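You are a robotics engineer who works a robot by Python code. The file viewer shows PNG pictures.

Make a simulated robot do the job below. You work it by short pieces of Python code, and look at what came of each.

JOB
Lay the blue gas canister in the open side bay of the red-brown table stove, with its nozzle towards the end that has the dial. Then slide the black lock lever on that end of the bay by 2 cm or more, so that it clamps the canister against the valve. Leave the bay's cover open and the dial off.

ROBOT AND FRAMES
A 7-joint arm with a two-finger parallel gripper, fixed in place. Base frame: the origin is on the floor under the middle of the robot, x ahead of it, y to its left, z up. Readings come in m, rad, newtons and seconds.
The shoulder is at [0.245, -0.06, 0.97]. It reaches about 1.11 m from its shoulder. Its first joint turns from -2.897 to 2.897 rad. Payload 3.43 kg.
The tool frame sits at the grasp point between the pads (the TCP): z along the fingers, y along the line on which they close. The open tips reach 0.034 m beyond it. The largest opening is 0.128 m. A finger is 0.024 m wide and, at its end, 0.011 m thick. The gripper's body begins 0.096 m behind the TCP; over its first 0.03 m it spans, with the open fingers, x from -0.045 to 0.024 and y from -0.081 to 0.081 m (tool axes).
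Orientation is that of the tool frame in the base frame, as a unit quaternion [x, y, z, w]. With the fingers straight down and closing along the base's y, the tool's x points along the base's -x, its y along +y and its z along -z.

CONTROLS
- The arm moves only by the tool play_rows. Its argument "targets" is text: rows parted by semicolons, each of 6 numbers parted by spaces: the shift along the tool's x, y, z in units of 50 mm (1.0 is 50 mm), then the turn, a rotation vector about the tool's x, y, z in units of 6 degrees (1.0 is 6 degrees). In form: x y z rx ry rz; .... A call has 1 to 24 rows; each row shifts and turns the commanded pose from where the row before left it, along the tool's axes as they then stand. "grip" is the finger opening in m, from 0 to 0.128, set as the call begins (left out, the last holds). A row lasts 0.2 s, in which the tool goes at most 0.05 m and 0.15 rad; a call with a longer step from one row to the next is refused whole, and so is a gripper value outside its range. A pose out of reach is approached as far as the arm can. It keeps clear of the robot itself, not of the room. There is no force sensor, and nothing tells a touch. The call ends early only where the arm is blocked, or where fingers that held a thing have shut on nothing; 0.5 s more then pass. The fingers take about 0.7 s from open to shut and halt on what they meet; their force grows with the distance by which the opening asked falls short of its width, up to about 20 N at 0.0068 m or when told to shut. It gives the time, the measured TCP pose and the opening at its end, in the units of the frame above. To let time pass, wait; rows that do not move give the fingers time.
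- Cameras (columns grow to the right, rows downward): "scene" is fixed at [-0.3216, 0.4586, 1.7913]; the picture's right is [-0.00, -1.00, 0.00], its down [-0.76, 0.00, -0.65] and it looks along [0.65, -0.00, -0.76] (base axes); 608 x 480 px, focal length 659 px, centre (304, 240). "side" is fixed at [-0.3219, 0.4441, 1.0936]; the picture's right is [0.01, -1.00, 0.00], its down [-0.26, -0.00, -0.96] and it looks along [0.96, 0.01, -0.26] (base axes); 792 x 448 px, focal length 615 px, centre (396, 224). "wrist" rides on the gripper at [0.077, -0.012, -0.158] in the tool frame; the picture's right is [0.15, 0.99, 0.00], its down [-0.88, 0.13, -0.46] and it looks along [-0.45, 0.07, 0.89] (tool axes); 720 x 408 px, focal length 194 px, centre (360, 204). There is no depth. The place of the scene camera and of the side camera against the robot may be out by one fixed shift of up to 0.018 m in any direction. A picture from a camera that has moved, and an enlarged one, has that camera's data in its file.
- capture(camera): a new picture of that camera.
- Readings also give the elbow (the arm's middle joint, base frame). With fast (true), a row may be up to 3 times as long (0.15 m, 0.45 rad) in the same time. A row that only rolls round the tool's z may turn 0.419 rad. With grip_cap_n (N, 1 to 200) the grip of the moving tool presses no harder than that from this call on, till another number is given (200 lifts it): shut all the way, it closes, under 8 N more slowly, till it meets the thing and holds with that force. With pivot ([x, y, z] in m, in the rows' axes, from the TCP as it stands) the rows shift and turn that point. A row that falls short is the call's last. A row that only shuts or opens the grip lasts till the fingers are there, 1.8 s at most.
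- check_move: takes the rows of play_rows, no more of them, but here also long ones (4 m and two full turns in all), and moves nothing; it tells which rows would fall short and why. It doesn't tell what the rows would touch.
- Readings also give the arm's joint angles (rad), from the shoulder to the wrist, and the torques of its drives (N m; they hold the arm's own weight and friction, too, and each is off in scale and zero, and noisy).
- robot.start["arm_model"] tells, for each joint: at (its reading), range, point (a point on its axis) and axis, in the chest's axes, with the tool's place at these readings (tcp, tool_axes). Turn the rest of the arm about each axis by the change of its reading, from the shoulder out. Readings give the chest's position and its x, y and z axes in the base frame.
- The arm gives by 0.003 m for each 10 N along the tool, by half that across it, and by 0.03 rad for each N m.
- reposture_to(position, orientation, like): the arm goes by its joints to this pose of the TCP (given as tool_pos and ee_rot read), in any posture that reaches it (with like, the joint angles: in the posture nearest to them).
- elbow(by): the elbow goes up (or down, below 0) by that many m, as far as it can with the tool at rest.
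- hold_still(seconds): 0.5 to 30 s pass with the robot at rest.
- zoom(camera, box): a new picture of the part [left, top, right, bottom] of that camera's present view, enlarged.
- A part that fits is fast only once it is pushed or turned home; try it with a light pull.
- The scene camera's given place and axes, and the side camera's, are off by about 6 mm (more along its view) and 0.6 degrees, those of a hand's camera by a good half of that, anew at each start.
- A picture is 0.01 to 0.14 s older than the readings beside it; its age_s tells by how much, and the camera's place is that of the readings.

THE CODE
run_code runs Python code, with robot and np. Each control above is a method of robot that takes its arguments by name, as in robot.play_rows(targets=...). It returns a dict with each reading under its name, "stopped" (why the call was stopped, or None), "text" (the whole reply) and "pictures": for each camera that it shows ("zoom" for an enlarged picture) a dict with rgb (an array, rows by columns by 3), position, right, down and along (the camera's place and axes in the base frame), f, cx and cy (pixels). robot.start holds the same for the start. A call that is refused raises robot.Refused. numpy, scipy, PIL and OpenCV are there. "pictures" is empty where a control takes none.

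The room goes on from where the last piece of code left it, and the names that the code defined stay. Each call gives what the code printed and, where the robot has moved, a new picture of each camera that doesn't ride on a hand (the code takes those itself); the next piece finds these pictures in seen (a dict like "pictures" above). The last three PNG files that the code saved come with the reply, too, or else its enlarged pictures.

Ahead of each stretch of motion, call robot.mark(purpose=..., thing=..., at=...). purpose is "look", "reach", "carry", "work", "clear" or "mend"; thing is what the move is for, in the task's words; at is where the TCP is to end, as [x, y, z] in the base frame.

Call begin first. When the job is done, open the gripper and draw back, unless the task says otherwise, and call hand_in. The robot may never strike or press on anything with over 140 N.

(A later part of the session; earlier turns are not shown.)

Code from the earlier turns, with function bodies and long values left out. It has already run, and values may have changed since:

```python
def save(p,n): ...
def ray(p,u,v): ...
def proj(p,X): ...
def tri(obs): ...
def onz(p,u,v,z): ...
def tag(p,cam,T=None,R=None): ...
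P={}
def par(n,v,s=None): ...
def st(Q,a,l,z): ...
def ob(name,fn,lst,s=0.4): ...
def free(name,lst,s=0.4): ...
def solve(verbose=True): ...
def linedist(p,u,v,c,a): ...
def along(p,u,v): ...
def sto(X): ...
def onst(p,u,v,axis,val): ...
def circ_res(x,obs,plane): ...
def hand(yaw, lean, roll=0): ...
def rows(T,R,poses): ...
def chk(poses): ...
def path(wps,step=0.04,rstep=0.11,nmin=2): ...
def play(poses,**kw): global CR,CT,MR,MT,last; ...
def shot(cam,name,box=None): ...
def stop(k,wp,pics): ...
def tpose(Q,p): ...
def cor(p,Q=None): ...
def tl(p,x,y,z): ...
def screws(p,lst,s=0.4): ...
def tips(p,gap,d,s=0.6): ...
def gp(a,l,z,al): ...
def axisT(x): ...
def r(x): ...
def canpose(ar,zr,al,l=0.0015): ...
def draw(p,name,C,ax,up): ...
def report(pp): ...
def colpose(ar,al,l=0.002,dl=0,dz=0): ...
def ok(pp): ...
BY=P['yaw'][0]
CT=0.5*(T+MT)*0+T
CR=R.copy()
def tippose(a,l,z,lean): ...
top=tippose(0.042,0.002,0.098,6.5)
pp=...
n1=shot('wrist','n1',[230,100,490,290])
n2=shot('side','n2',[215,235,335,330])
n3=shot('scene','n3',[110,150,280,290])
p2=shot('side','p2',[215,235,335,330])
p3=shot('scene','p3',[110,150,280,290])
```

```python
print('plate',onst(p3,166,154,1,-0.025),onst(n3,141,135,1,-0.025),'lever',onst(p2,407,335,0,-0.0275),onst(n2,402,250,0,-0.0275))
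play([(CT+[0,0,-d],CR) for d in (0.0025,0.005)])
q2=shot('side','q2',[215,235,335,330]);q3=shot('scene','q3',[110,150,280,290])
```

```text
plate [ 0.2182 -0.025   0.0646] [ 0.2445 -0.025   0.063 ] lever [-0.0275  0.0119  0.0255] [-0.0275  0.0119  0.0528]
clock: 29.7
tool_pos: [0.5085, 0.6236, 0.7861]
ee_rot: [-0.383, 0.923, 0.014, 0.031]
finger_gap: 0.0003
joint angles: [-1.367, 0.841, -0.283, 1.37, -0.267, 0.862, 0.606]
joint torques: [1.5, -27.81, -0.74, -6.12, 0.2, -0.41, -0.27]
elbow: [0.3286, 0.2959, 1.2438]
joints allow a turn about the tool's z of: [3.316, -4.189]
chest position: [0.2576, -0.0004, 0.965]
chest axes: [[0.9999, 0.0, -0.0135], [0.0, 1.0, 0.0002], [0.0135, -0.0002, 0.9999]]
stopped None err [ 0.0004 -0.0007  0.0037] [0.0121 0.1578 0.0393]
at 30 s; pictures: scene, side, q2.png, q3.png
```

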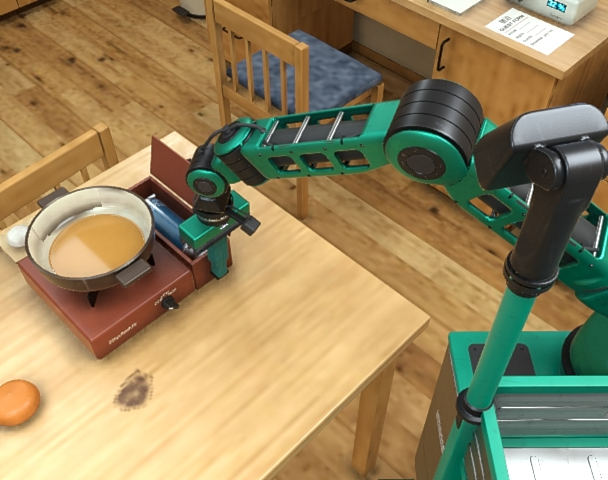

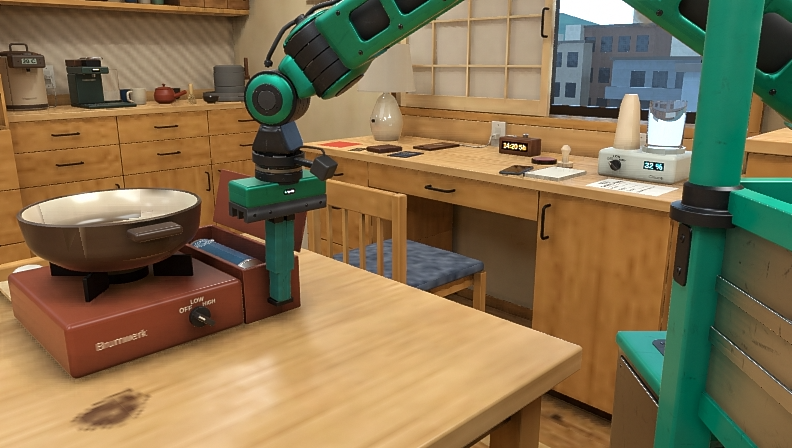

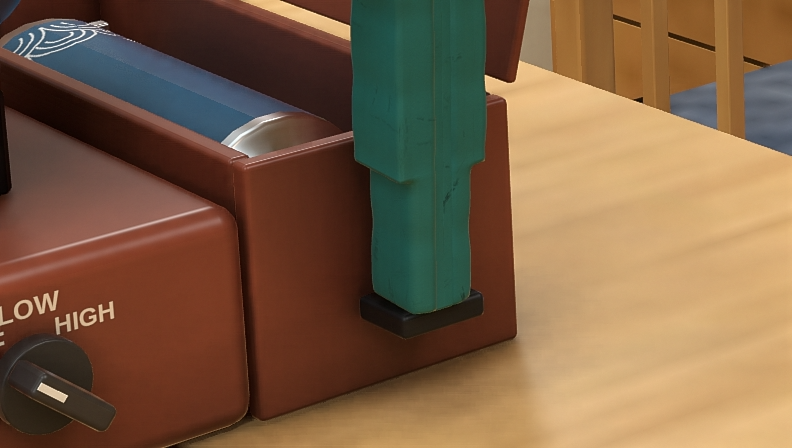

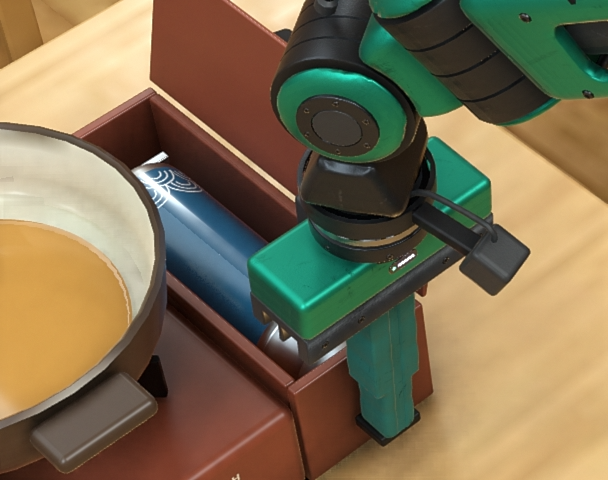

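```python
fin=tippose(-0.10,-0.02,0.17,4)
pp=path([tippose(-0.026,-0.001,0.055,4),fin],step=0.035)
if ok(pp):
    robot.mark(purpose='clear',thing='black lock lever',at=fin[0].tolist())
    play(pp,grip=0.09)
r1=shot('wrist','r1',[280,170,460,290]);r2=shot('side','r2',[215,235,335,330]);r3=shot('scene','r3',[110,150,280,290])
```

```text
every row is in reach
clock: 31.5
tool_pos: [0.4653, 0.5519, 0.9245]
ee_rot: [-0.384, 0.923, 0.016, 0.029]
finger_gap: 0.0903
joint angles: [-1.466, 0.531, -0.344, 1.578, -0.251, 0.974, 0.597]
joint torques: [0.97, -28.77, -1.37, -9.94, 0.07, -0.19, -0.21]
elbow: [0.2854, 0.2018, 1.3409]
joints allow a turn about the tool's z of: [3.316, -4.189]
chest position: [0.2578, -0.0001, 0.965]
chest axes: [[0.9999, 0.0, -0.0137], [0.0, 1.0, 0.0], [0.0137, 0.0, 0.9999]]
stopped None err [ 0.0017 -0.0009  0.0001] [0.1323 0.4554 0.1555]
at 32 s; pictures: scene, side, r1.png, r2.png, r3.png
```

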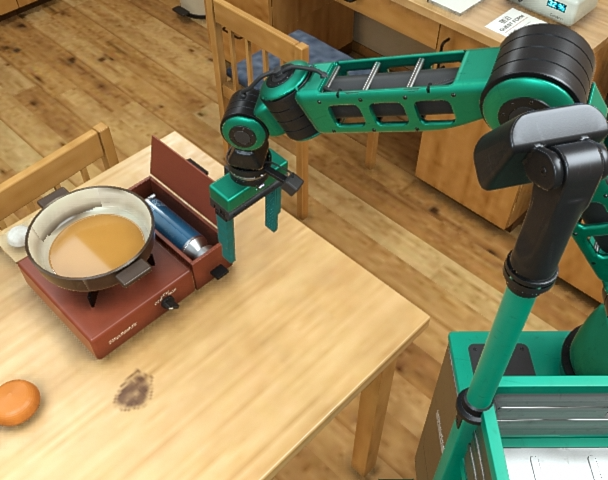

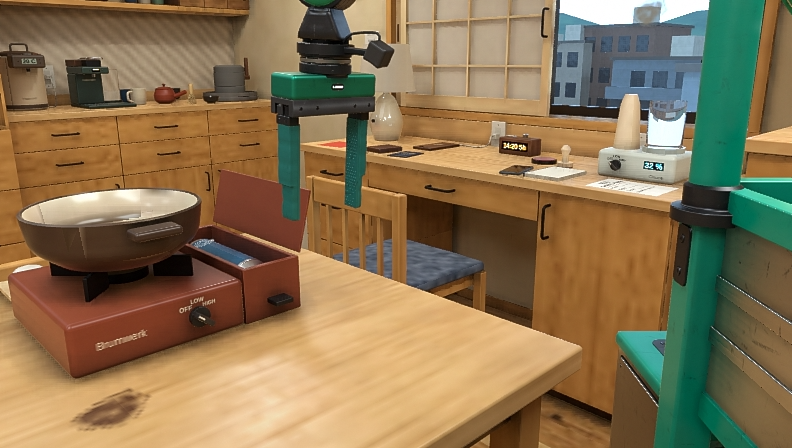

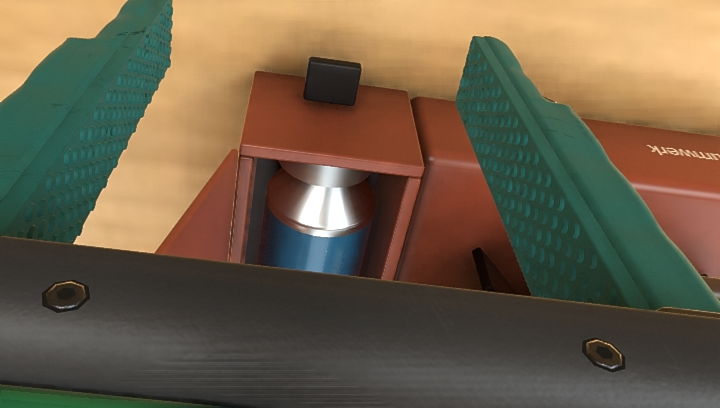

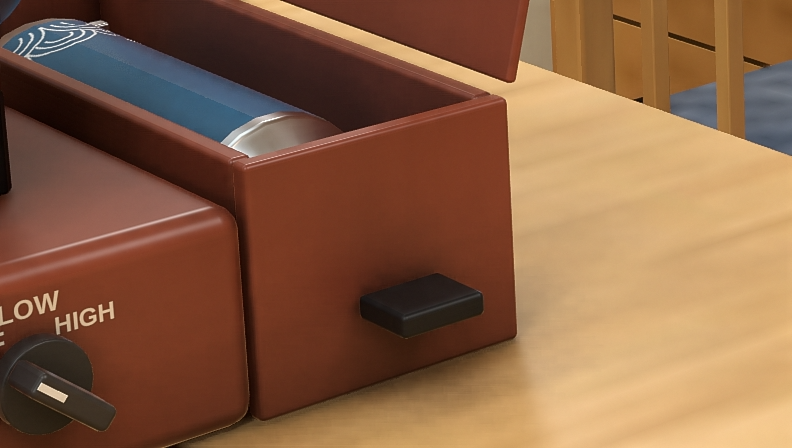

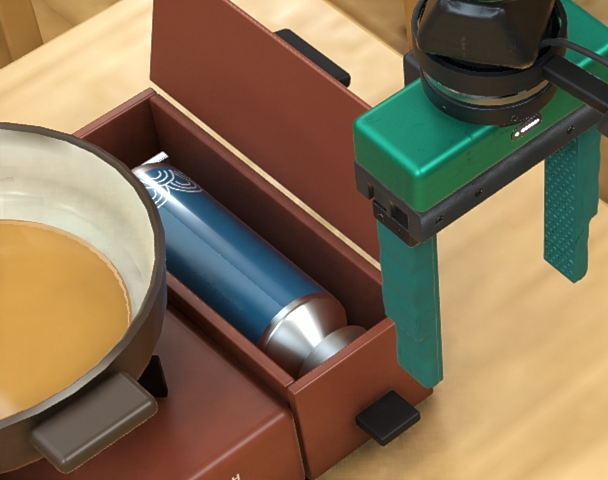

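Request:
hand_in()

```text
Handed in.
```

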